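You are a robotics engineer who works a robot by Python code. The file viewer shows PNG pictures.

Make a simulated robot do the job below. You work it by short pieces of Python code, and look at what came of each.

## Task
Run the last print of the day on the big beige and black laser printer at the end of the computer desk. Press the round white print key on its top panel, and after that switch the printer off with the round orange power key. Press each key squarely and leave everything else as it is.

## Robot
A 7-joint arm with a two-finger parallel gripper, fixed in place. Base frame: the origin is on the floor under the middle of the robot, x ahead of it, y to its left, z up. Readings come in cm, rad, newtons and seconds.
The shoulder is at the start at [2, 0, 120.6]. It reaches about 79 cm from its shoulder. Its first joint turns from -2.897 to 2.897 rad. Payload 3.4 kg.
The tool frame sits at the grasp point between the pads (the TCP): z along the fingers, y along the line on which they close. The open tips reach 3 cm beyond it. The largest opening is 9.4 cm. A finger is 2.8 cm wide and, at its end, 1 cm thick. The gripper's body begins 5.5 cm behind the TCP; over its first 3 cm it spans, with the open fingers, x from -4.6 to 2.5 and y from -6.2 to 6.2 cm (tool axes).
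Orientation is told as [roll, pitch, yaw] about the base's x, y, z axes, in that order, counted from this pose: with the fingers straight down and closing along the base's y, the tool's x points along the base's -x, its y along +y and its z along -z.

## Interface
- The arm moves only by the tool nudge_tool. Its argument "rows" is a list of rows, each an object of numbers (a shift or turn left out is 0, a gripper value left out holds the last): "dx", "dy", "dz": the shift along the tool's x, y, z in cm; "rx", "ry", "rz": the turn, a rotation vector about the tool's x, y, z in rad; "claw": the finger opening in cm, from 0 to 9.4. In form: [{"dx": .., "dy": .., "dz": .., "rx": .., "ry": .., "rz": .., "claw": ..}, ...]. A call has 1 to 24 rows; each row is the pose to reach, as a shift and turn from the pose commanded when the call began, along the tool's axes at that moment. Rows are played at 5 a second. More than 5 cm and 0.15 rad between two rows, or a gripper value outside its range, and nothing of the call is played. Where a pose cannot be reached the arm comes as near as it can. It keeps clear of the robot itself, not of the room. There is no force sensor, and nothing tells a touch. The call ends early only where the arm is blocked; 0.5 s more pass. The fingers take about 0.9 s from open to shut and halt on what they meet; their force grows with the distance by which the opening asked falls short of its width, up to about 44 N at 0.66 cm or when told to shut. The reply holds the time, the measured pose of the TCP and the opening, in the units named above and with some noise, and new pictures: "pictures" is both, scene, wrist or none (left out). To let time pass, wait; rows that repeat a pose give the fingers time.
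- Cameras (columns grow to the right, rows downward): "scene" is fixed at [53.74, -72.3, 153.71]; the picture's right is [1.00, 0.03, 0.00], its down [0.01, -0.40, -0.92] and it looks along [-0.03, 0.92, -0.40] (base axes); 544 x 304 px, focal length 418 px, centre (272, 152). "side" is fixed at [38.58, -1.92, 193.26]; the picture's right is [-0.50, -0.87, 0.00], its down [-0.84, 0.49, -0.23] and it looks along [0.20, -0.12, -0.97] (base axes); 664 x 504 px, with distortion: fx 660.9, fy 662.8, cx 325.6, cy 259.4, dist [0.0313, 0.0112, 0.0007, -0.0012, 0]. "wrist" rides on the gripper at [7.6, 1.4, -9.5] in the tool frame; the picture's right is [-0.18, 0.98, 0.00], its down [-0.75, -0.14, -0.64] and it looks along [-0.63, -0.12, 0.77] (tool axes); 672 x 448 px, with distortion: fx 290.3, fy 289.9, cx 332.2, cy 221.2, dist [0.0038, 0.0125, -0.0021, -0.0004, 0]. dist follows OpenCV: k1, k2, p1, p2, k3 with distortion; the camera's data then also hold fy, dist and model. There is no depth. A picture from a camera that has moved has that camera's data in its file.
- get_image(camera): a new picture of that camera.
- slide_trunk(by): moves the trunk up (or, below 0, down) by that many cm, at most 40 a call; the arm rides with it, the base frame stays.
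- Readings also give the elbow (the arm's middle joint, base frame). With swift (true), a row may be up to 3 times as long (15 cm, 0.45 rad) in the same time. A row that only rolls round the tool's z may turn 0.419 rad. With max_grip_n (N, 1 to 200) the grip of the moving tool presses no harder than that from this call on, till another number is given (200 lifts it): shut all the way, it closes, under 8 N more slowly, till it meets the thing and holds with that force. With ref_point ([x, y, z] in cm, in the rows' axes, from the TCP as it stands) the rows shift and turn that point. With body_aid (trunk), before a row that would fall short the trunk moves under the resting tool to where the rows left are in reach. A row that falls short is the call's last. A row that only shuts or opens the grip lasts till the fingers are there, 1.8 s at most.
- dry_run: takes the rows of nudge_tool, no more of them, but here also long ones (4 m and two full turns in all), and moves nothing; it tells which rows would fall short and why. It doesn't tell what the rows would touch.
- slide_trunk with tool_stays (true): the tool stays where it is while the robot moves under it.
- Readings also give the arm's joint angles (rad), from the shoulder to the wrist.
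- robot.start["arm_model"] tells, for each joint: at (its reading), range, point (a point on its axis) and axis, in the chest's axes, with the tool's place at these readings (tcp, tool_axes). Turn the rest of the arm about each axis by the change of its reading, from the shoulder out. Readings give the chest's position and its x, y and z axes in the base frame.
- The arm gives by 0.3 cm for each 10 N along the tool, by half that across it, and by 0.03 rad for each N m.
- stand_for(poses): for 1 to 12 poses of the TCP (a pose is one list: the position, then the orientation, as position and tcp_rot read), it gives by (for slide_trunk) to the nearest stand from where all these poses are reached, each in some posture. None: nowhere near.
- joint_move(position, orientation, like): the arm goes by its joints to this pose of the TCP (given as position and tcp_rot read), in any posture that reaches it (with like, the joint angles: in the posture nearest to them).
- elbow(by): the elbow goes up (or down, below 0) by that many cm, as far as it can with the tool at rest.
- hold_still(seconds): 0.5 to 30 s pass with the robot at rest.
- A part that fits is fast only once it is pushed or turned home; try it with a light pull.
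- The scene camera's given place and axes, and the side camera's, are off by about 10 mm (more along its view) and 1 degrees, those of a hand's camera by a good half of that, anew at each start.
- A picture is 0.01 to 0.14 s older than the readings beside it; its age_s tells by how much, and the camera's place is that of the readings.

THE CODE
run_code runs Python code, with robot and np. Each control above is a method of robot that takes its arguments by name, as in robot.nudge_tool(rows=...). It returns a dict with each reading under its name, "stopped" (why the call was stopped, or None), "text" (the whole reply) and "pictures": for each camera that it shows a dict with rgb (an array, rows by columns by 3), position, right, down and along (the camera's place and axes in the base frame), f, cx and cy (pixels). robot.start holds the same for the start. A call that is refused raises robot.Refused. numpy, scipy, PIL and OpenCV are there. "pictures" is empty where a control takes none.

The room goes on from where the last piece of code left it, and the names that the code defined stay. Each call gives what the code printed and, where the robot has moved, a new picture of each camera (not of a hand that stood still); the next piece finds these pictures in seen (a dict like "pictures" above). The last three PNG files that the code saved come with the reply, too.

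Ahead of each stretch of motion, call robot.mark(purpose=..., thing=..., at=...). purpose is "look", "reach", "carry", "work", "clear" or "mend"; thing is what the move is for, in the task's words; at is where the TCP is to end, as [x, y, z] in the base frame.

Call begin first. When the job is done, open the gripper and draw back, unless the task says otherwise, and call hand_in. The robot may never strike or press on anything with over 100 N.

Request:
begin()

```text
The code runs in /workdir/runs/start0.
time: 0.0
position: [33.15, -9.92, 128.97]
tcp_rot: [-0.001, 0.001, 0.0]
width: 9.4
joint angles: [0.452, 0.108, 0.171, 1.702, 0.079, 1.333, -0.356]
elbow: [8.33, -2.69, 152.25]
trunk travel left (down, up): [-32.5, 6.1]
chest position: [0.05, 0.11, 120.6]
chest axes: [[1.0, -0.0002, -0.001], [0.0002, 1.0, -0.0004], [0.001, 0.0004, 1.0]]
at 0 s; pictures: scene, wrist, side
```

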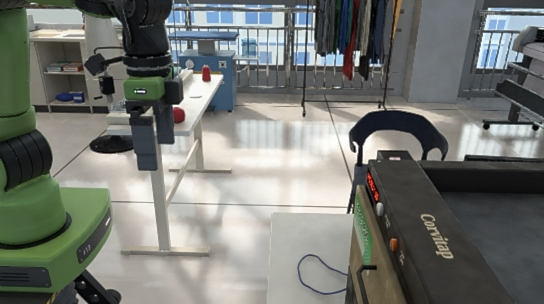

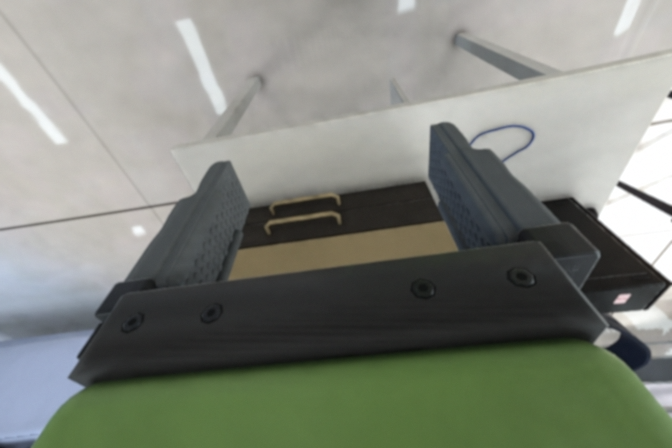

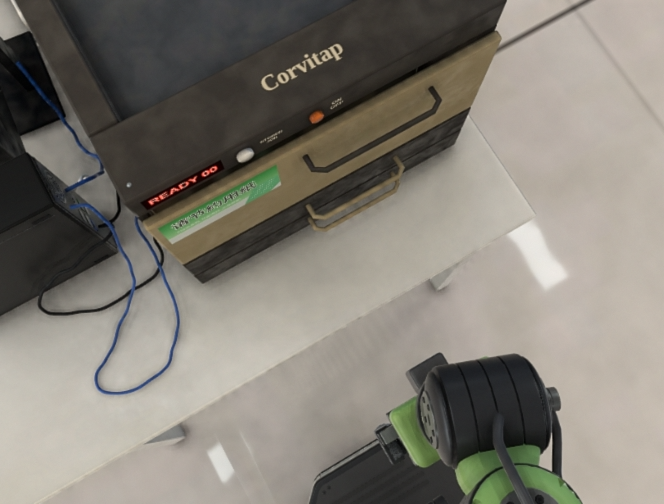

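```python
import numpy as np, cv2
from PIL import Image
s=robot.start
print(s.keys())
for k,v in s.items():
    if k!='pictures': print(k,v)
for c,p in s['pictures'].items():
    print(c,{k:v for k,v in p.items() if k!='rgb'})
def crop(rgb,box,z,name):
    im=Image.fromarray(rgb).crop(box); im=im.resize((im.width*z,im.height*z),Image.BICUBIC); im.save(name)
crop(s['pictures']['scene']['rgb'],(330,140,490,304),6,'a.png')
crop(s['pictures']['side']['rgb'],(120,60,380,250),4,'b.png')
```

```text
dict_keys(['stopped', 'text', 'time', 'position', 'tcp_rot', 'width', 'joint angles', 'elbow', 'trunk travel left (down, up)', 'chest position', 'chest axes', 'pictures', 'arm_model'])
stopped None
text time: 0.0
position: [33.15, -9.92, 128.97]
tcp_rot: [-0.001, 0.001, 0.0]
width: 9.4
joint angles: [0.452, 0.108, 0.171, 1.702, 0.079, 1.333, -0.356]
elbow: [8.33, -2.69, 152.25]
trunk travel left (down, up): [-32.5, 6.1]
chest position: [0.05, 0.11, 120.6]
chest axes: [[1.0, -0.0002, -0.001], [0.0002, 1.0, -0.0004], [0.001, 0.0004, 1.0]]
time 0.0
position [33.15, -9.92, 128.97]
tcp_rot [-0.001, 0.001, 0.0]
width 9.4
joint angles [0.452, 0.108, 0.171, 1.702, 0.079, 1.333, -0.356]
elbow [8.33, -2.69, 152.25]
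trunk travel left (down, up) [-32.5, 6.1]
chest position [0.05, 0.11, 120.6]
chest axes [[1.0, -0.0002, -0.001], [0.0002, 1.0, -0.0004], [0.001, 0.0004, 1.0]]
arm_model {'at': [0.45117, 0.10769, 0.17104, 1.70205, 0.07802, 1.33273, -0.35675], 'range': [[-2.86234, 2.86234], [-1.46608, 2.05949], [-2.56563, 2.56563], [0.03491, 2.56563], [-1.46608, 1.46608], [-2.00713, 2.00713], [-3.00197, 3.00197]], 'point': [[1.9, -0.05, -15.35], [1.88, -0.05, 0.08], [2.81, -0.51, 9.68], [8.26, -2.52, 31.72], [26.35, -7.72, 30.73], [32.88, -10.16, 29.04], [32.89, -10.16, 22.04]], 'axis': [[0.001, 0.0004, -1.0], [0.4361, 0.8999, 0.0008], [0.0958, -0.0473, 0.9943], [0.2773, 0.9606, 0.019], [-0.22, 0.0827, -0.972], [0.3494, 0.937, 0.0007], [0.001, 0.0003, -1.0]], 'slides': [False, False, False, False, False, False, False], 'tcp': [32.9, -10.15, 8.54], 'tool_axes': [[-1.0, 0.0002, -0.001], [0.0002, 1.0, 0.0003], [0.001, 0.0003, -1.0]]}
scene {'position': array([ 53.74, -72.3 , 153.71]), 'right': array([0.9994, 0.034 , 0.    ]), 'down': array([ 0.0136, -0.399 , -0.9169]), 'along': array([-0.0312,  0.9163, -0.3992]), 'f': 417.6, 'cx': 272.0, 'cy': 152.0, 'age_s': 0.028}
wrist {'position': array([ 25.45,  -8.63, 138.44]), 'right': array([ 1.851e-01,  9.827e-01, -4.000e-04]), 'down': array([ 0.7539, -0.1418,  0.6415]), 'along': array([ 0.6304, -0.1191, -0.7671]), 'f': 290.3, 'cx': 332.2, 'cy': 221.2, 'fy': 289.9, 'dist': array([ 0.0038,  0.0125, -0.0021, -0.0004,  0.    ]), 'model': 'radial', 'age_s': 0.029}
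side {'position': array([ 38.58,  -1.92, 193.26]), 'right': array([-0.4997, -0.8662,  0.    ]), 'down': array([-0.8429,  0.4863, -0.2301]), 'along': array([ 0.1993, -0.115 , -0.9732]), 'f': 660.9, 'cx': 325.6, 'cy': 259.4, 'fy': 662.8, 'dist': array([ 0.0313,  0.0112,  0.0007, -0.0012,  0.    ]), 'model': 'radial', 'age_s': 0.05}
at 0 s; pictures: a.png, b.png
```

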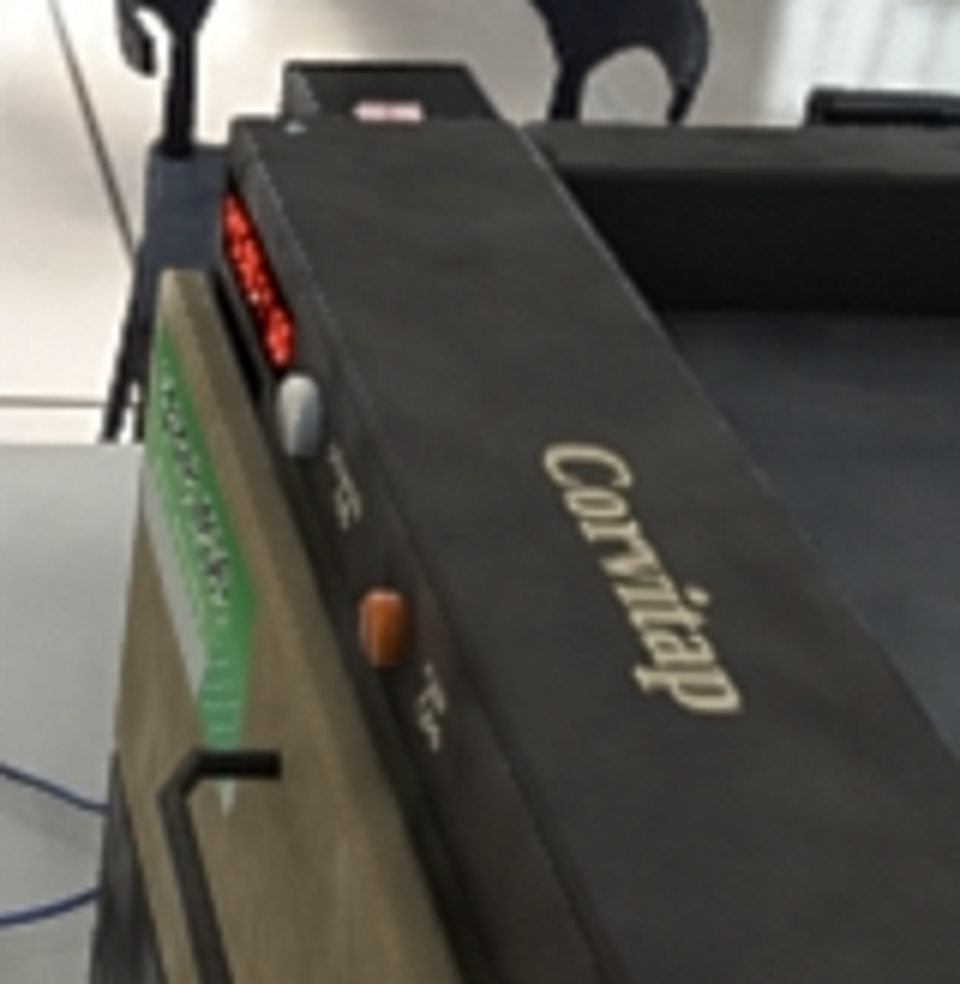

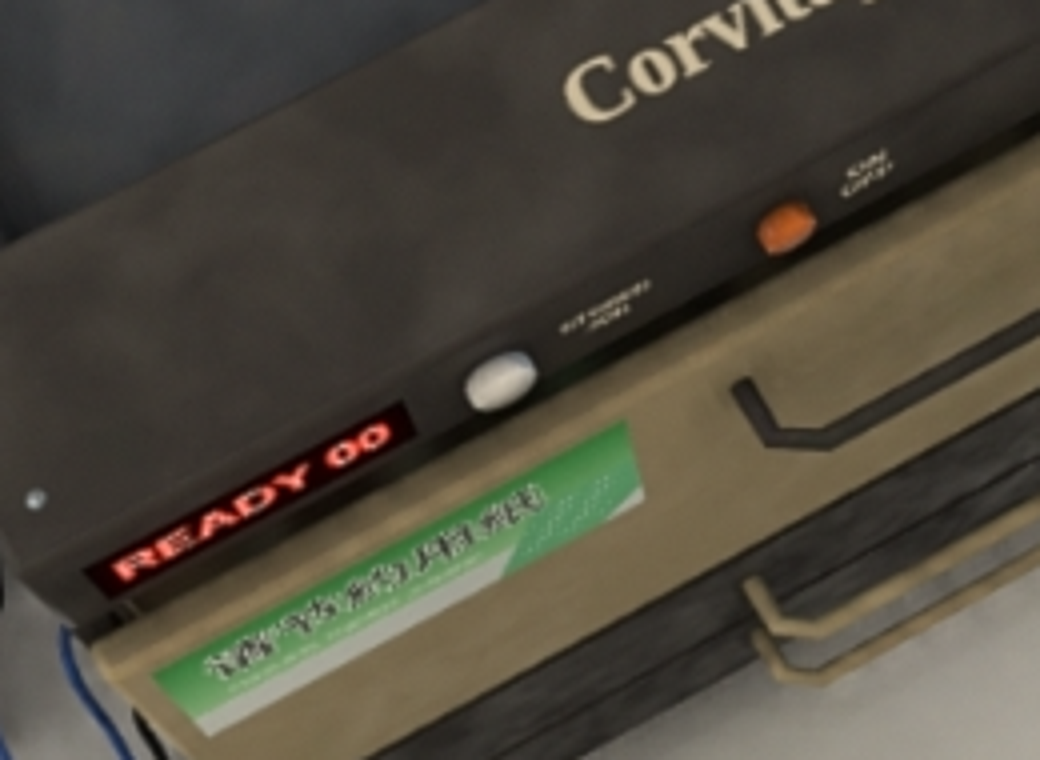

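```python
def ray(p,uv):
    K=np.array([[p['f'],0,p['cx']],[0,p.get('fy',p['f']),p['cy']],[0,0,1.]])
    d=np.array(p.get('dist',np.zeros(5)),float)
    n=cv2.undistortPoints(np.array([[uv]],float),K,d)[0,0]
    v=n[0]*np.array(p['right'])+n[1]*np.array(p['down'])+np.array(p['along'])
    return np.array(p['position'],float),v/np.linalg.norm(v)
def tri(*rs):
    A=np.zeros((3,3));b=np.zeros(3)
    for o,v in rs:
        M=np.eye(3)-np.outer(v,v);A+=M;b+=M@o
    x=np.linalg.solve(A,b)
    return x,[round(float(np.linalg.norm((np.eye(3)-np.outer(v,v))@(x-o))),2) for o,v in rs]
def proj(p,X):
    X=np.atleast_2d(X)-np.array(p['position'])
    c=np.stack([X@p['right'],X@p['down'],X@p['along']],1)
    K=np.array([[p['f'],0,p['cx']],[0,p.get('fy',p['f']),p['cy']],[0,0,1.]])
    return cv2.projectPoints(c,np.zeros(3),np.zeros(3),K,np.array(p.get('dist',np.zeros(5)),float))[0][:,0]
SC=s['pictures']['scene'];SD=s['pictures']['side']
a=lambda x,y:(330+x/6-.5,140+y/6-.5)
b=lambda x,y:(120+x/4-.5,60+y/4-.5)
pts={'white':(a(299,415),b(501,381)),'orange':(a(383,628),b(786,228)),'led':(a(295,127),b(36,498)),
'C':(a(585,462),b(590,92)),'handle root':(a(276,765),b(741,383)),'door corner':(a(163,270),b(95,655)),
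'stored':(a(343,490),b(606,308)),'onoff':(a(432,706),b(867,174)),'disp L':(a(231,205),b(118,573)),'disp R':(a(285,350),b(386,432))}
for k,(u,v) in pts.items():
    print(k,*tri(ray(SC,u),ray(SD,v)))
ims=[robot.get_image(camera='side')['pictures']['side']['rgb'].astype(float) for i in range(8)]
SDm=np.mean(ims,0).astype(np.uint8)
ims=[robot.get_image(camera='scene')['pictures']['scene']['rgb'].astype(float) for i in range(8)]
SCm=np.mean(ims,0).astype(np.uint8)
def gam(x,g=0.6): return (255*(x/255.)**g).astype(np.uint8)
crop(gam(SCm),(350,150,430,290),8,'a.png')
crop(gam(SDm),(220,85,360,180),8,'b.png')
crop(gam(SDm),(60,0,540,300),2,'c.png')
```

```text
white [ 70.64973722  -9.00439613 115.80911813] [0.41, 0.41]
orange [ 70.69733145 -19.26143759 115.7927347 ] [0.4, 0.4]
led [ 73.03218338   4.93724837 118.64565173] [0.43, 0.43]
C [ 76.45483567 -15.62259347 118.54452279] [0.41, 0.41]
handle root [ 69.21645986 -16.60039034 109.3260571 ] [0.45, 0.45]
door corner [ 69.72328002   6.14490275 112.66995156] [0.88, 0.88]
stored [ 71.08339249 -13.00504142 115.86726204] [0.44, 0.44]
onoff [ 71.08060022 -22.41424025 115.7994064 ] [0.33, 0.33]
disp L [ 70.9145094    4.0798766  116.07409139] [0.36, 0.36]
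disp R [ 70.99171889  -5.11915815 115.74599231] [0.39, 0.39]
at 0 s; pictures: a.png, b.png, c.png
```

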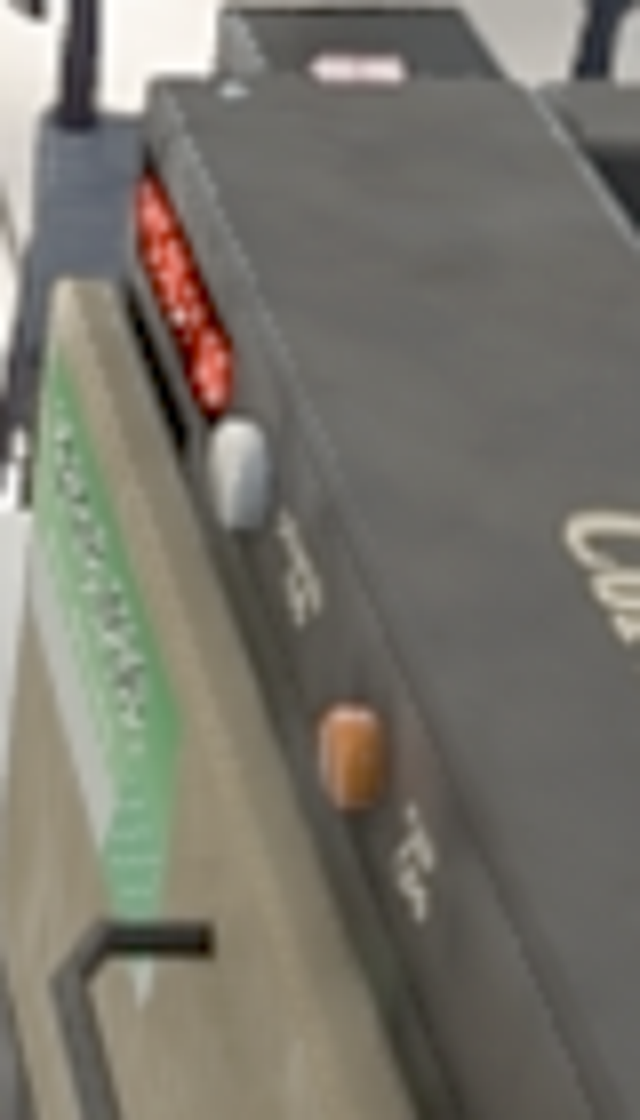

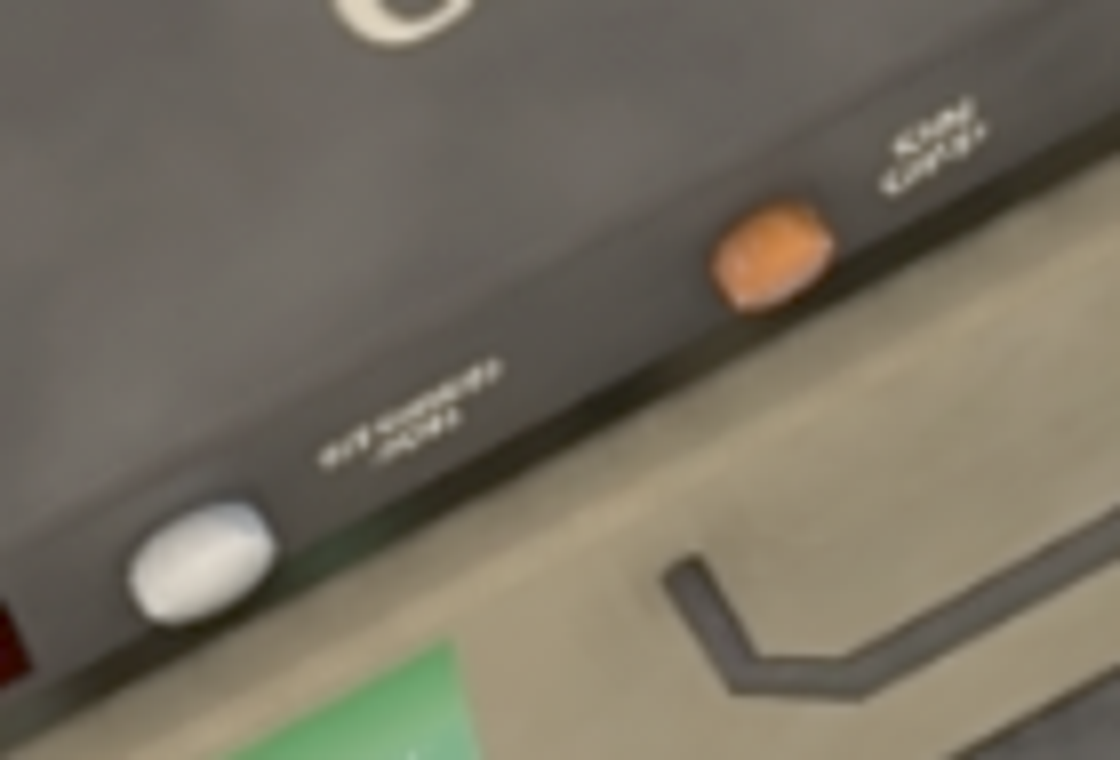

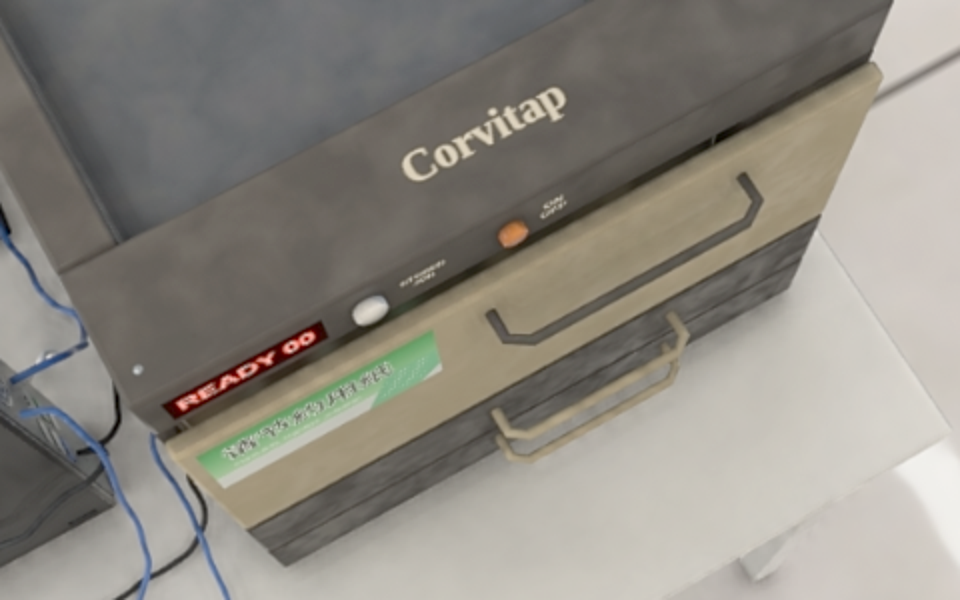

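```python
from scipy.spatial.transform import Rotation as Rot
R0=np.diag([-1.,1,-1])
def Rof(rpy): return Rot.from_euler('xyz',rpy).as_matrix()@R0
cmdP=np.array(s['position'],float); cmdR=Rof([0,0,0])
def mkrows(poses,claw=None):
    rows=[]
    for i,(P,R) in enumerate(poses):
        d=cmdR.T@(np.array(P)-cmdP); r=Rot.from_matrix(cmdR.T@R).as_rotvec()
        row=dict(zip(['dx','dy','dz','rx','ry','rz'],[float(x) for x in (*d,*r)]))
        if claw is not None: row['claw']=float(claw[i] if hasattr(claw,'__len__') else claw)
        rows.append(row)
    return rows
def line(P1,R1,n):
    rv=Rot.from_matrix(cmdR.T@R1).as_rotvec()
    out=[]
    for i in range(1,n+1):
        t=i/n; u=0.5-0.5*np.cos(np.pi*t)
        out.append((cmdP+(np.array(P1)-cmdP)*u, cmdR@Rot.from_rotvec(rv*u).as_matrix()))
    return out
RH=Rof([0,-np.pi/2,0]); print(RH.round(2))
P1=np.array([60.,-9,115.8])
ps=line(P1,RH,18)
print(robot.dry_run(rows=mkrows(ps+[(np.array([69,-9,115.8]),RH),(np.array([63,-9,115.8]),RH),(np.array([63,-19.3,115.8]),RH),(np.array([69,-19.3,115.8]),RH),(np.array([55,-19.3,115.8]),RH)]))['text'])
crop(s['pictures']['wrist']['rgb'],(0,0,672,448),2,'a.png')
crop(SCm,(70,20,230,200),5,'b.png')
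crop(SDm,(340,330,600,504),4,'c.png')
```

```text
[[-0.  0.  1.]
 [ 0.  1.  0.]
 [-1.  0. -0.]]
every row is in reach
at 0 s; pictures: scene, wrist, side, a.png, b.png, c.png
```

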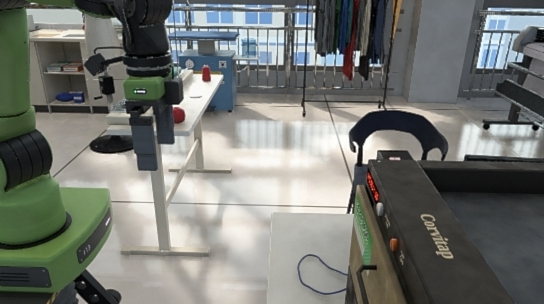

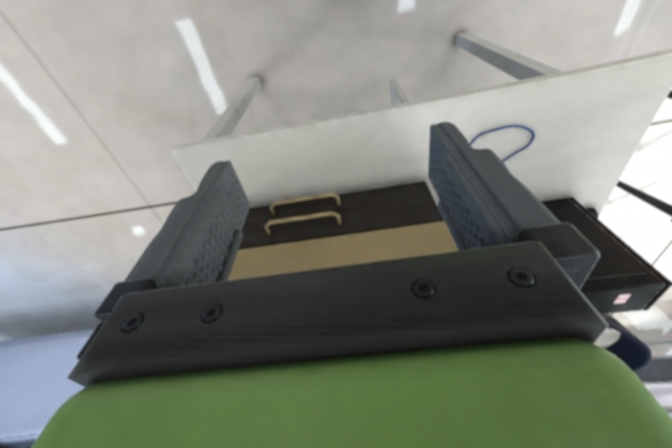

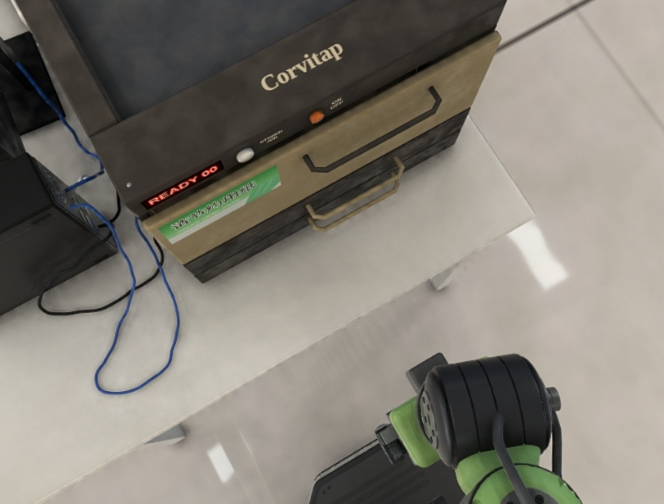

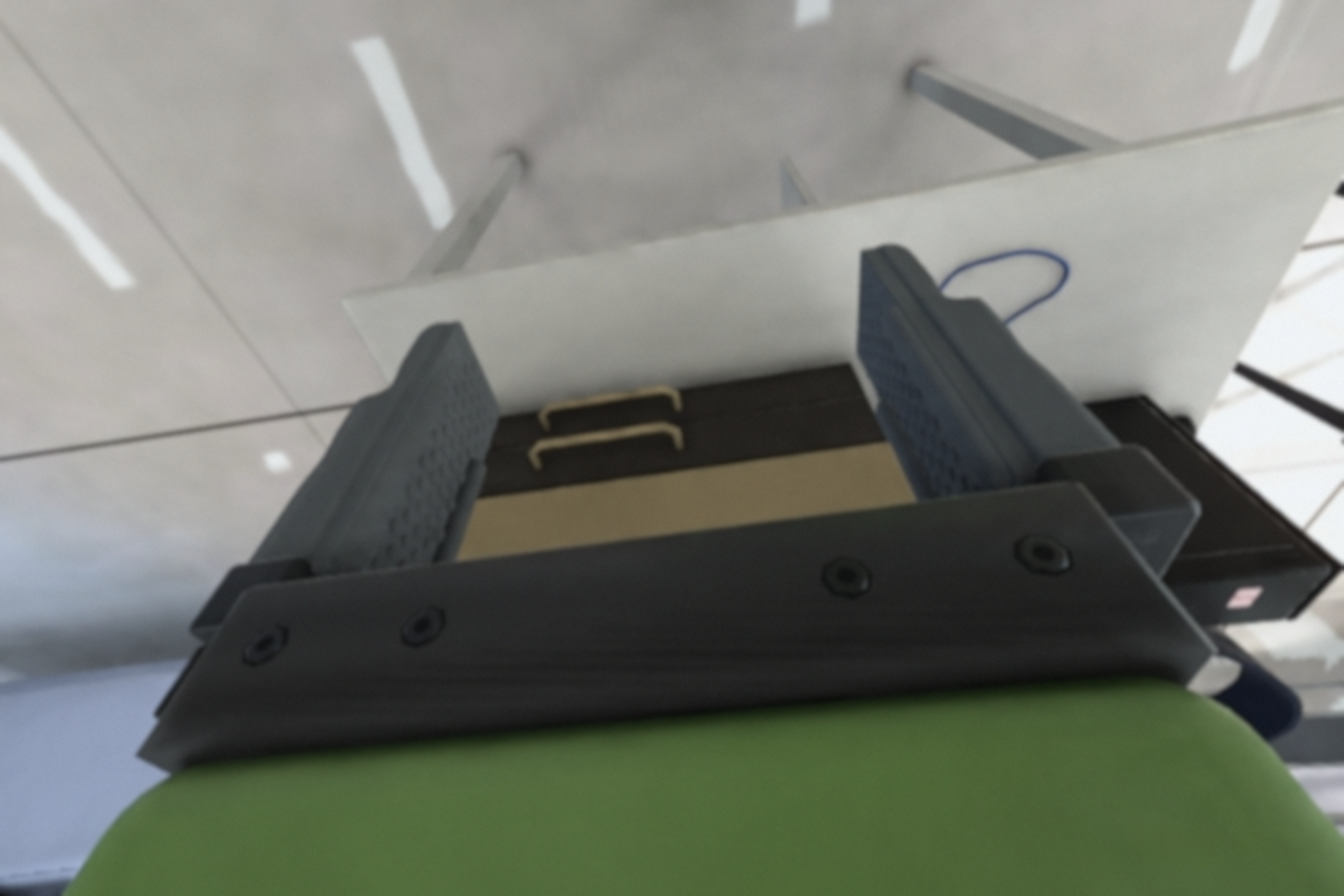

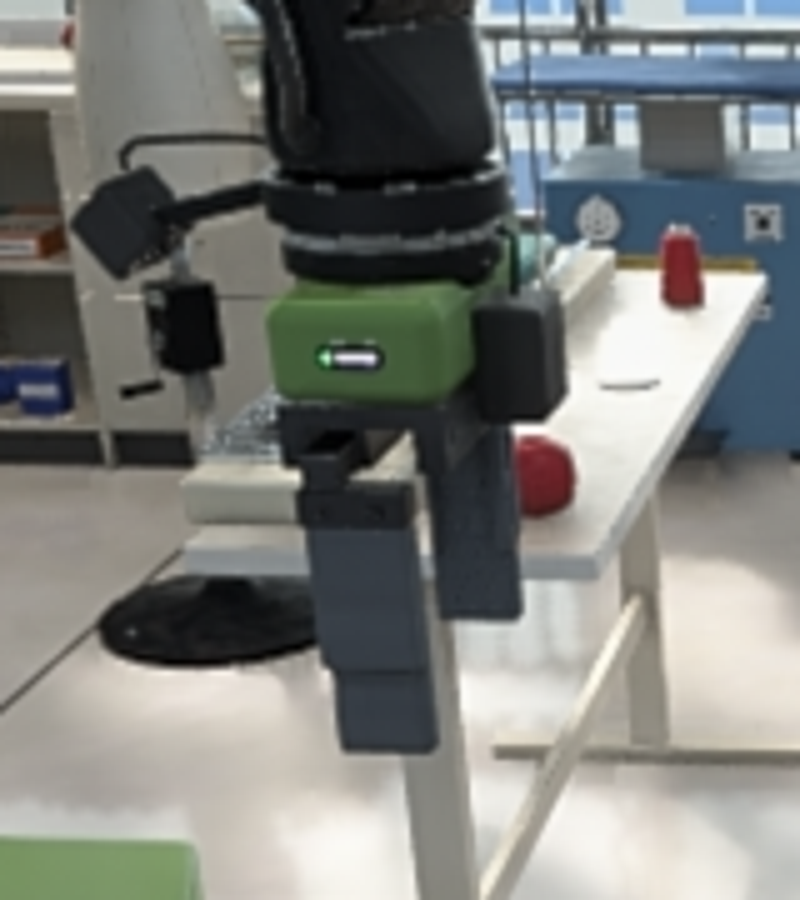

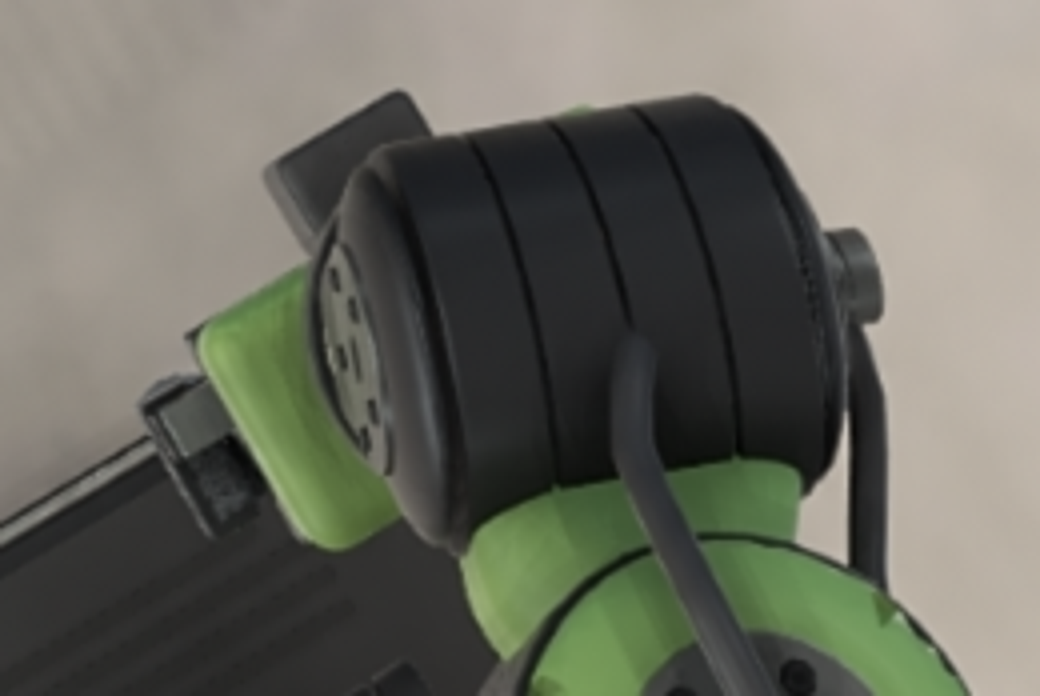

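```python
def go(poses,claw=None,**kw):
    global cmdP,cmdR
    r=robot.nudge_tool(rows=mkrows(poses,claw),**kw)
    cmdP,cmdR=np.array(poses[-1][0],float),poses[-1][1]
    print(r['text'])
    return r
def avg(cam,n=6):
    rs=[robot.get_image(camera=cam) for i in range(n)]
    ps=[r['pictures'][cam] for r in rs]
    p=dict(ps[-1]); p['rgb']=np.mean([q['rgb'].astype(float) for q in ps],0).astype(np.uint8)
    for k in ['position','right','down','along']: p[k]=np.mean([q[k] for q in ps],0)
    if 'position' in rs[0]:
        p['tcp']=np.mean([r['position'] for r in rs],0); p['rot']=np.mean([r['tcp_rot'] for r in rs],0)
    return p
W0=avg('wrist')
P1=np.array([61.,-9,115.8])
robot.mark(purpose='reach',thing='round white print key',at=P1.tolist())
ps=line(P1,RH,18)
r=go(ps,claw=[max(0,9.4*(1-(i+1)/10)) for i in range(18)])
W1=avg('wrist');S1=avg('scene');D1=avg('side')
print(W1.get('tcp'),W1.get('rot'))
crop(gam(W1['rgb'],.8),(180,40,500,280),4,'a.png')
crop(gam(S1['rgb'],.8),(270,150,430,290),7,'b.png')
crop(gam(D1['rgb'],.8),(200,90,370,260),6,'c.png')
```

```text
time: 4.8
position: [60.98, -9.13, 115.87]
tcp_rot: [-2.668, -1.568, 2.667]
width: 0.0
joint angles: [0.529, 0.983, 0.232, 1.868, -0.834, -1.031, -0.967]
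elbow: [27.03, -13.71, 135.9]
joints allow a turn about the tool's z of: [5.061, -5.76]
trunk travel left (down, up): [-32.5, 6.1]
chest position: [0.12, -0.0, 120.48]
chest axes: [[1.0, 0.0, -0.0018], [0.0, 1.0, -0.0001], [0.0018, 0.0001, 1.0]]
None None
at 5 s; pictures: scene, wrist, side, a.png, b.png, c.png
```

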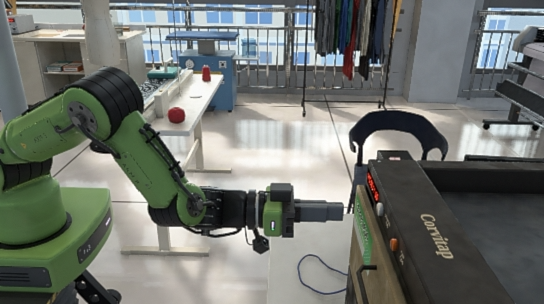

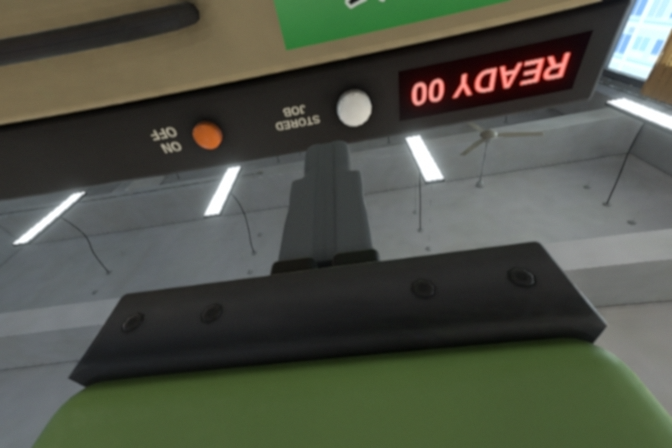

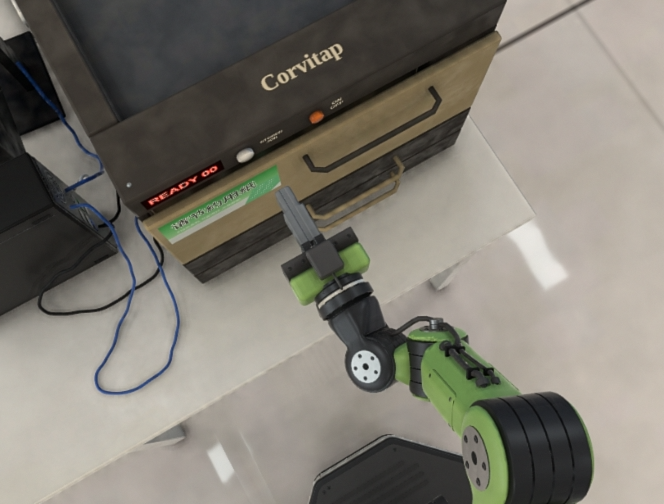

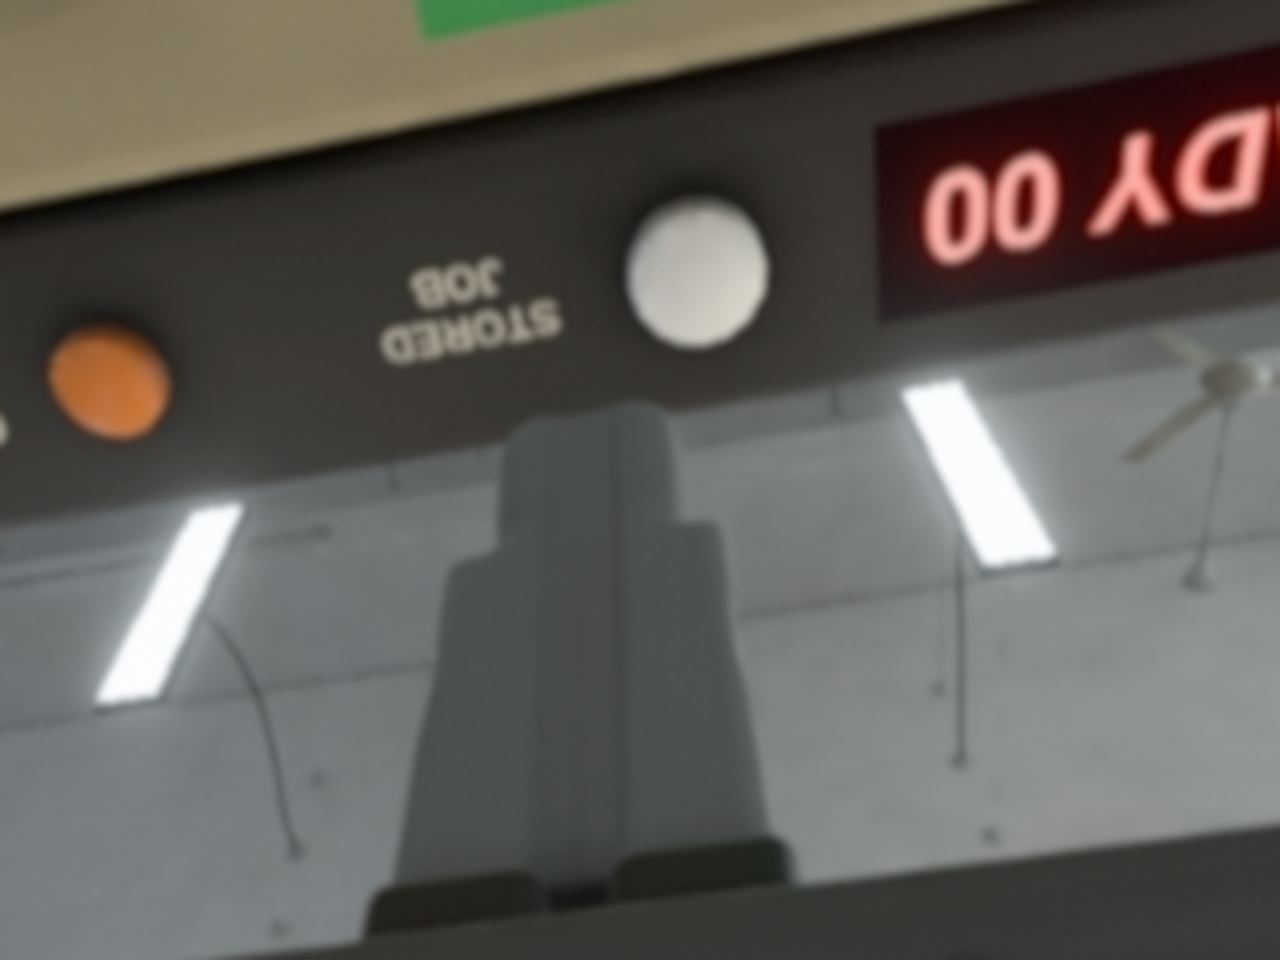

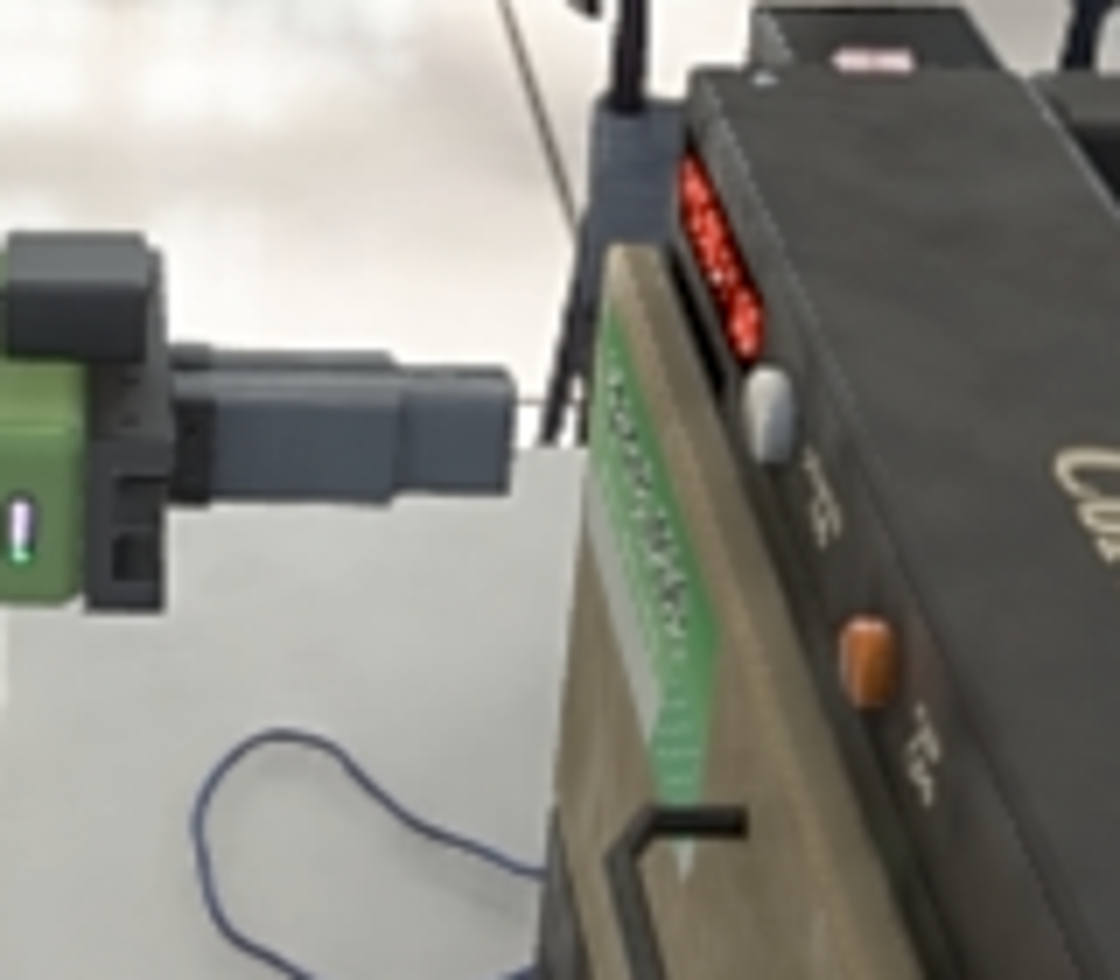

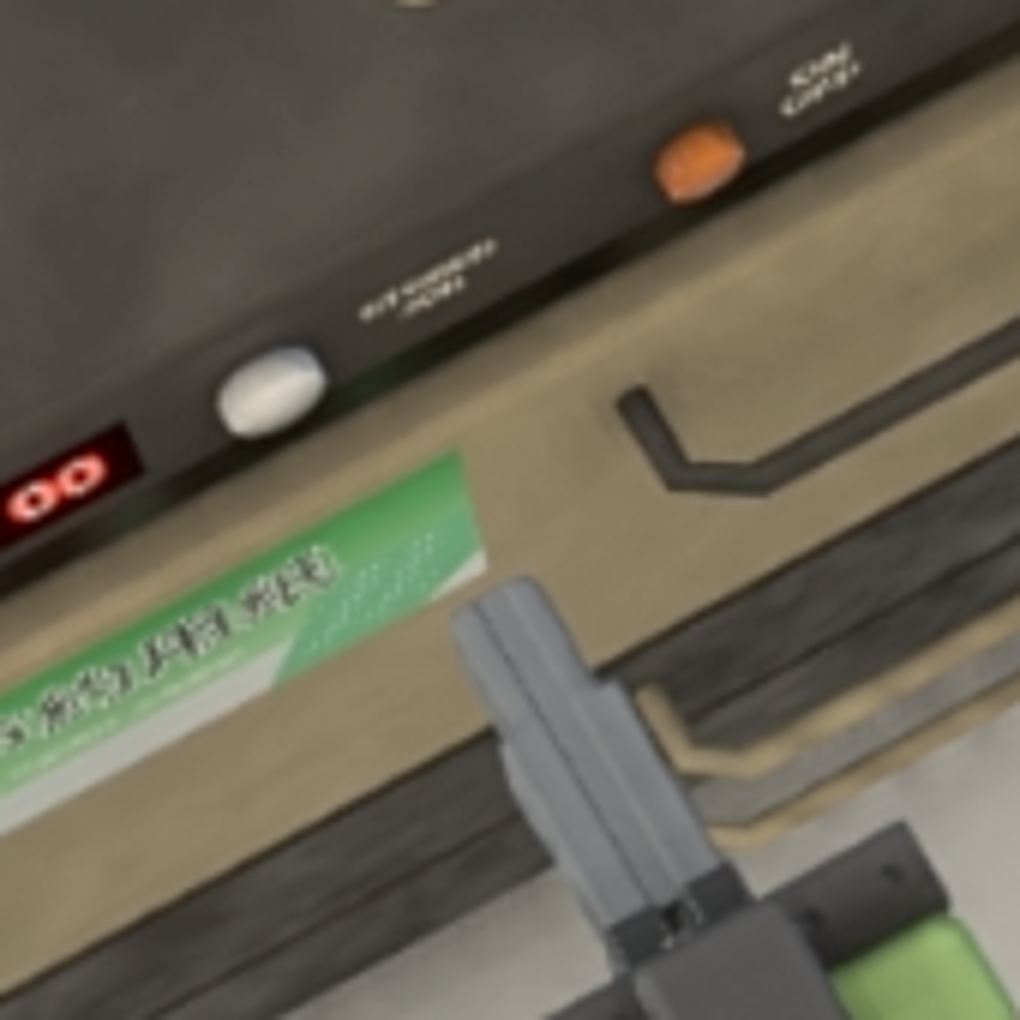

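```python
crop(gam(W1['rgb'],.7),(130,0,672,180),3,'a.png')
crop(gam(D1['rgb'],.7),(130,130,300,250),8,'b.png')
T1=np.array(r['position']);R1=Rof(r['tcp_rot'])
print(R1.round(3))
print(W1['position'],(W1['position']-T1)@R1, (s['pictures']['wrist']['position']-np.array(s['position']))@Rof(s['tcp_rot']))
tp=lambda v:T1+R1@np.array(v)
print('side',proj(D1,tp([-1.4,0,3])),(281.2,188.2))
print('scene',proj(S1,[tp([1.4,-1,3]),tp([-1.4,1,3])]),(270+510/7-.5,150+494/7-.5),(270+512/7-.5,150+367/7-.5))
print('wrist',proj(W1,tp([1.4,0,3])),(180+582/4-.5,40+410/4-.5))
T0=np.array(s['position']);Rs=Rof(s['tcp_rot'])
print(proj(W0,[T0+Rs@np.array(v) for v in [(1.4,-4.7,3),(-1.4,-4.7,3),(1.4,4.7,3),(-1.4,4.7,3)]]),np.array([(459,322),(498,412),(862,252),(858,355)])/2-.5)
print(proj(S1,[T0+Rs@np.array(v) for v in [(1.4,-5.7,3),(-1.4,-5.7,3),(1.4,4.7,3),(-1.4,4.7,3)]]),np.array([(341,750),(438,752),(440,618),(523,618)])/5-.5+[70,20])
```

```text
[[ 0.002  0.001  1.   ]
 [-0.001  1.    -0.001]
 [-1.    -0.001  0.002]]
[ 51.27  -7.73 108.23] [ 7.61402974  1.40001655 -9.73037537] [ 7.70946615  1.28053706 -9.46358053]
side [[272.21254983 197.69092859]] (281.2, 188.2)
scene [[343.32895116 217.30246736]
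 [342.98755883 197.41865487]] (342.3571428571429, 220.07142857142856) (342.6428571428571, 201.92857142857144)
wrist [[327.24324556 152.47465771]] (325.0, 142.0)
[[235.84945554 172.21807893]
 [255.98903383 215.91593509]
 [432.28316418 138.39306766]
 [430.4095645  189.4134669 ]] [[229.  160.5]
 [248.5 205.5]
 [430.5 125.5]
 [428.5 177. ]]
[[140.51935209 168.49059649]
 [158.71377019 168.77983118]
 [159.65450557 142.73255347]
 [175.49980371 142.95371252]] [[137.7 169.5]
 [157.1 169.9]
 [157.5 143.1]
 [174.1 143.1]]
at 5 s; pictures: a.png, b.png
```

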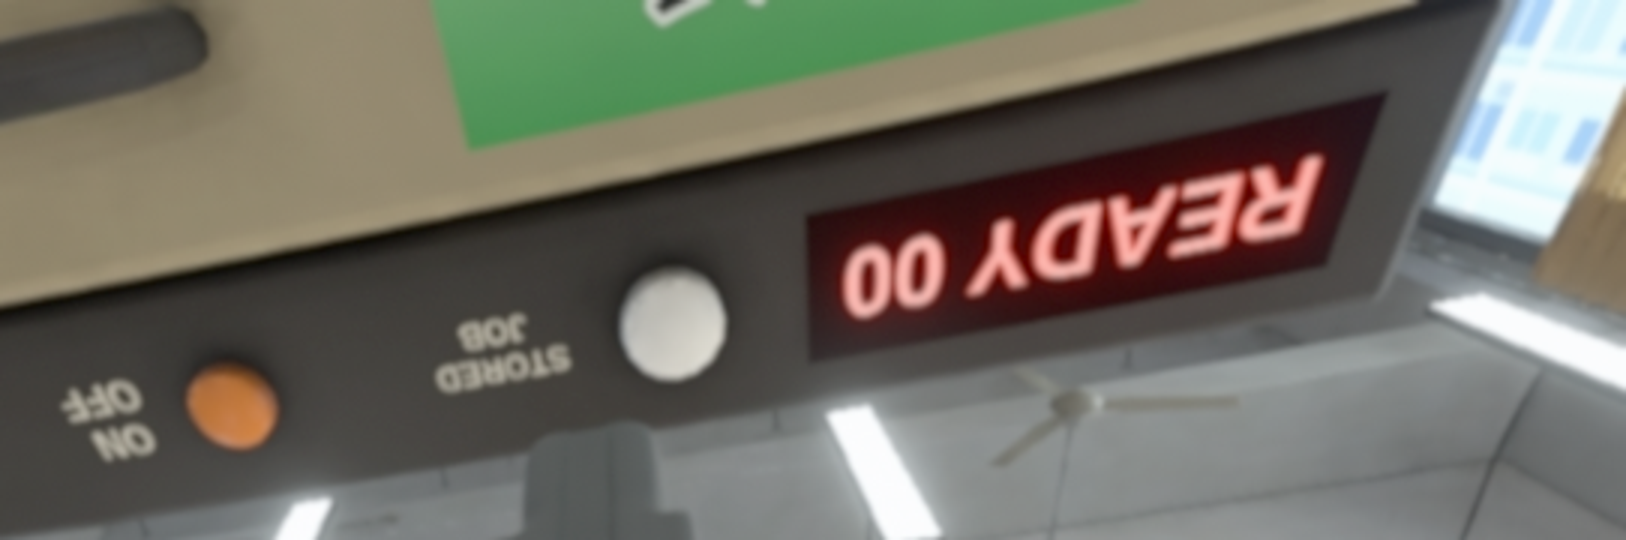

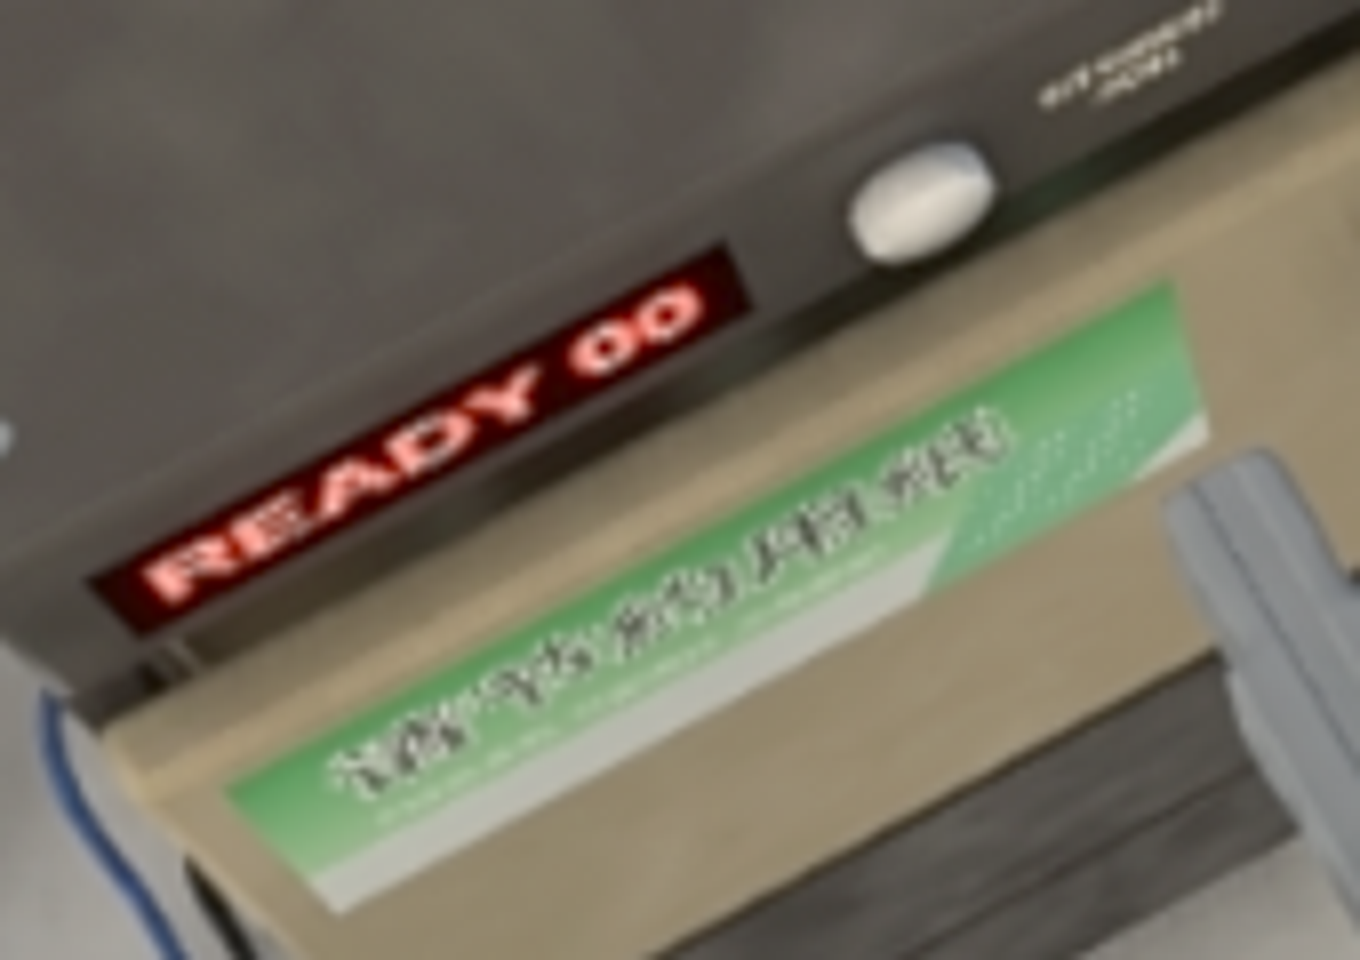

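```python
from scipy.optimize import least_squares
def pert(p,x):
    q=dict(p); A=np.stack([p['right'],p['down'],p['along']],1)
    q['position']=np.array(p['position'])+A@x[:3]
    B=A@Rot.from_rotvec(x[3:6]).as_matrix()
    q['right'],q['down'],q['along']=B.T
    return q
# wrist camera from the nominal mount and the tool pose
Aw=Rs.T@np.stack([W0['right'],W0['down'],W0['along']],1)
def wcam(T,R):
    q={k:W0[k] for k in ['f','fy','cx','cy','dist']}
    q['position']=T+R@np.array([7.6,1.4,-9.5]); q['right'],q['down'],q['along']=(R@Aw).T
    return q
T1=np.array([60.9,-9.1,115.85]);R1=RH.copy()
C=lambda ox,oy,z:(lambda x,y:np.array([ox+x/z-.5,oy+y/z-.5]))
wa=C(130,0,3);db=C(130,130,8);dc=C(200,90,6);sb=C(270,150,7);wa4=C(180,40,4);w2=C(0,0,2);s5=C(70,20,5)
names=['white','orange','stored','onoff','dTR','dBR','dTL','dBL','gTR','hroot']
obs=[('W','white',wa(673,324),.7),('D','white',dc(272,392),.5),('S','white',sb(770,415),.5),
('W','orange',wa(232,407),.7),('D','orange',dc(699,162),.5),('S','orange',sb(868,662),.5),
('W','stored',wa(498,353),1),('D','stored',dc(431,286),.7),('S','stored',sb(824,500),.8),
('W','onoff',wa(113,420),1),('D','onoff',dc(821,81),.7),('S','onoff',sb(924,755),.8),
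('W','dTR',wa(809,361),.5),('D','dTR',db(724,240),.4),
('W','dBR',wa(806,215),.5),('D','dBR',db(753,310),.4),
('W','dTL',wa(1326,263),.5),('D','dTL',db(84,579),.4),
('W','dBL',wa(1388,92),.5),('D','dBL',db(139,637),.4),
('W','gTR',wa(470,151),.5),('D','gTR',db(1172,280),.4),('S','gTR',sb(722,635),1.5),
('W','hroot',wa(185,38),2.5),('D','hroot',dc(632,396),1),('S','hroot',sb(745,822),1)]
def model(x):
    cams={'S':pert(S1,x[0:6]),'D':pert(D1,x[6:12]),'W':pert(wcam(T1,R1),x[12:18]),'W0':pert(wcam(T0,Rs),x[12:18])}
    P=dict(zip(names,x[18:48].reshape(-1,3)))
    return cams,P
def res(x,extra=None):
    cams,P=model(x); out=[]
    out+=list(x[0:6]/[.8,.8,1.3,.015,.015,.015])+list(x[6:12]/[.8,.8,1.3,.015,.015,.015])+list(x[12:18]/[.45,.45,.6,.009,.009,.009])
    for c,n,uv,sg in obs: out+=list((proj(cams[c],P[n])[0]-uv)/sg)
    hw,th,L=x[48:51]; out+=[(hw-1.35)/.1,(th-.95)/.1,(L-3)/.05]
    f=lambda c,T,R,v,uv,sg:list((proj(cams[c],T+R@np.array(v))[0]-uv)/sg)
    out+=f('D',T1,R1,(-hw,0,L),dc(490,592),.8)
    out+=f('S',T1,R1,(hw,-th,L),sb(510,494),.7)+f('S',T1,R1,(-hw,th,L),sb(512,367),.7)
    out+=f('W',T1,R1,(hw,0,L),wa4(582,410),1.5)
    for v,uv in zip([(hw,-4.7,L),(-hw,-4.7,L),(hw,4.7,L),(-hw,4.7,L)],[(459,322),(498,412),(862,252),(858,355)]): out+=f('W0',T0,Rs,v,w2(*uv),2)
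    for v,uv in zip([(hw,-4.7-th,L),(-hw,-4.7-th,L),(hw,4.7,L),(-hw,4.7,L)],[(341,750),(438,752),(440,618),(523,618)]): out+=f('S',T0,Rs,v,s5(*uv),1)
    x0,yaw=x[51:53]
    for n in ['stored','onoff','dTR','dBR','dTL','dBL']: out.append((P[n][0]-x0-yaw*(P[n][1]+9))/.04)
    out+=[(P['dTR'][2]-P['dTL'][2])/.03,(P['dBR'][2]-P['dBL'][2])/.03,(P['dTR'][1]-P['dBR'][1])/.03,(P['dTL'][1]-P['dBL'][1])/.03,(P['white'][2]-P['orange'][2])/.08]
    if extra: out+=extra(x,cams,P)
    return np.array(out)
x0=np.r_[np.zeros(18),np.array([[70.6,-9,115.8],[70.6,-19,115.8],[71,-13,115.8],[71,-22,115.8],[71,-6,117],[71,-6,114.5],[71,5,117],[71,5,114.5],[69,-12,112],[69,-16,109]]).ravel(),1.35,.95,3,71,0]
so=least_squares(res,x0);x=so.x
cov=np.linalg.inv(so.jac.T@so.jac);sd=np.sqrt(np.diag(cov))
np.set_printoptions(precision=3,suppress=True,linewidth=150)
print(so.cost*2,len(so.fun)-len(x));print(x[:18].reshape(3,6));print(x[48:],sd[48:])
for i,n in enumerate(names): print(n,x[18+3*i:21+3*i],sd[18+3*i:21+3*i])
print(so.fun.round(1))
```

```text
17.056111518279394 55
[[-0.324 -0.294  1.042  0.001  0.005 -0.011]
 [-0.174  0.343  0.379 -0.01  -0.012  0.   ]
 [-0.028  0.47   0.236 -0.001  0.008 -0.001]]
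[ 1.378  0.888  2.994 71.011  0.001] [0.037 0.083 0.049 0.106 0.007]
white [ 70.609  -7.477 115.457] [0.108 0.064 0.072]
orange [ 70.618 -17.724 115.469] [0.113 0.091 0.075]
stored [ 71.01  -11.461 115.514] [0.108 0.079 0.088]
onoff [ 70.998 -20.848 115.412] [0.126 0.115 0.093]
dTR [ 71.004  -4.495 116.962] [0.115 0.067 0.08 ]
dBR [ 71.022  -4.481 113.913] [0.117 0.066 0.074]
dTL [ 71.031   6.342 116.957] [0.161 0.135 0.083]
dBL [ 71.03    6.348 113.919] [0.162 0.135 0.078]
gTR [ 69.15  -10.675 111.291] [0.112 0.056 0.064]
hroot [ 69.23  -14.926 108.915] [0.149 0.111 0.108]
[-0.4 -0.4  0.8  0.   0.4 -0.7 -0.2  0.4  0.3 -0.7 -0.8  0.  -0.1  1.   0.4 -0.1  0.9 -0.1 -0.   0.3 -0.2  0.4  0.5  0.4  0.2 -0.3  0.4 -0.  -0.
 -0.1 -0.   0.2 -0.2  0.  -0.1  0.4 -0.2 -0.1 -0.2 -0.4 -0.6 -0.1  0.6 -0.3  0.  -0.5  0.   0.2  0.7 -0.3  0.3  0.2 -0.1 -0.3 -0.2 -0.2  0.1  0.4
 -0.4  0.1 -0.6  0.2 -0.3 -0.6 -0.5 -0.  -0.3  0.   0.1 -0.4  0.3 -0.6 -0.1  0.1  0.8  0.4  0.7 -0.  -0.9  0.2  0.7  0.1 -0.4  0.7 -0.3 -0.6 -0.4
 -0.5  0.2  0.5 -0.3 -0.6 -0.2  0.2  0.2 -0.5  0.6  0.1  0.  -0.3  0.2  0.1  0.   0.2 -0.2 -0.5 -0.2 -0.2]
at 5 s; pictures: none, as the robot has not moved
```

```python
P2=np.array([66.2,-7.45,115.42])
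robot.mark(purpose='reach',thing='round white print key',at=P2.tolist())
n=6;ps=[]
for i in range(1,n+1):
    t=i/n;u=.5-.5*np.cos(np.pi*t);v=.5-.5*np.cos(np.pi*min(1,t*1.25))
    ps.append((cmdP+(P2-cmdP)*[u,v,v],RH))
r=go(ps,claw=0)
def look(y):
    W=avg('wrist');S=avg('scene');D=avg('side')
    crop(gam(W['rgb'],.7),(160,60,672,300),3,'a.png')
    u,v=proj(pert(S,x[:6]),[70,y,115.5])[0].astype(int);crop(gam(S['rgb'],.7),(u-45,v-40,u+35,v+30),12,'b.png')
    u,v=proj(pert(D,x[6:12]),[70,y,115.5])[0].astype(int);crop(gam(D['rgb'],.7),(u-50,v-35,u+50,v+55),10,'c.png')
    return W,S,D
W2,S2,D2=look(-7.5)
T2=W2['position']-RH@[7.6,1.4,-9.5];print(T2)
```

```text
time: 6.2
position: [65.99, -7.76, 115.47]
tcp_rot: [-3.097, -1.568, 3.097]
width: 0.0
joint angles: [0.473, 1.04, 0.344, 1.646, -0.494, -0.946, -0.719]
elbow: [28.83, -12.43, 134.2]
joints allow a turn about the tool's z of: [5.061, -5.411]
trunk travel left (down, up): [-32.5, 6.1]
chest position: [0.15, -0.0, 120.48]
chest axes: [[1.0, 0.0, -0.002], [0.0, 1.0, -0.0002], [0.002, 0.0002, 1.0]]
[ 66.03  -7.89 115.4 ]
at 6 s; pictures: scene, wrist, side, a.png, b.png, c.png
```

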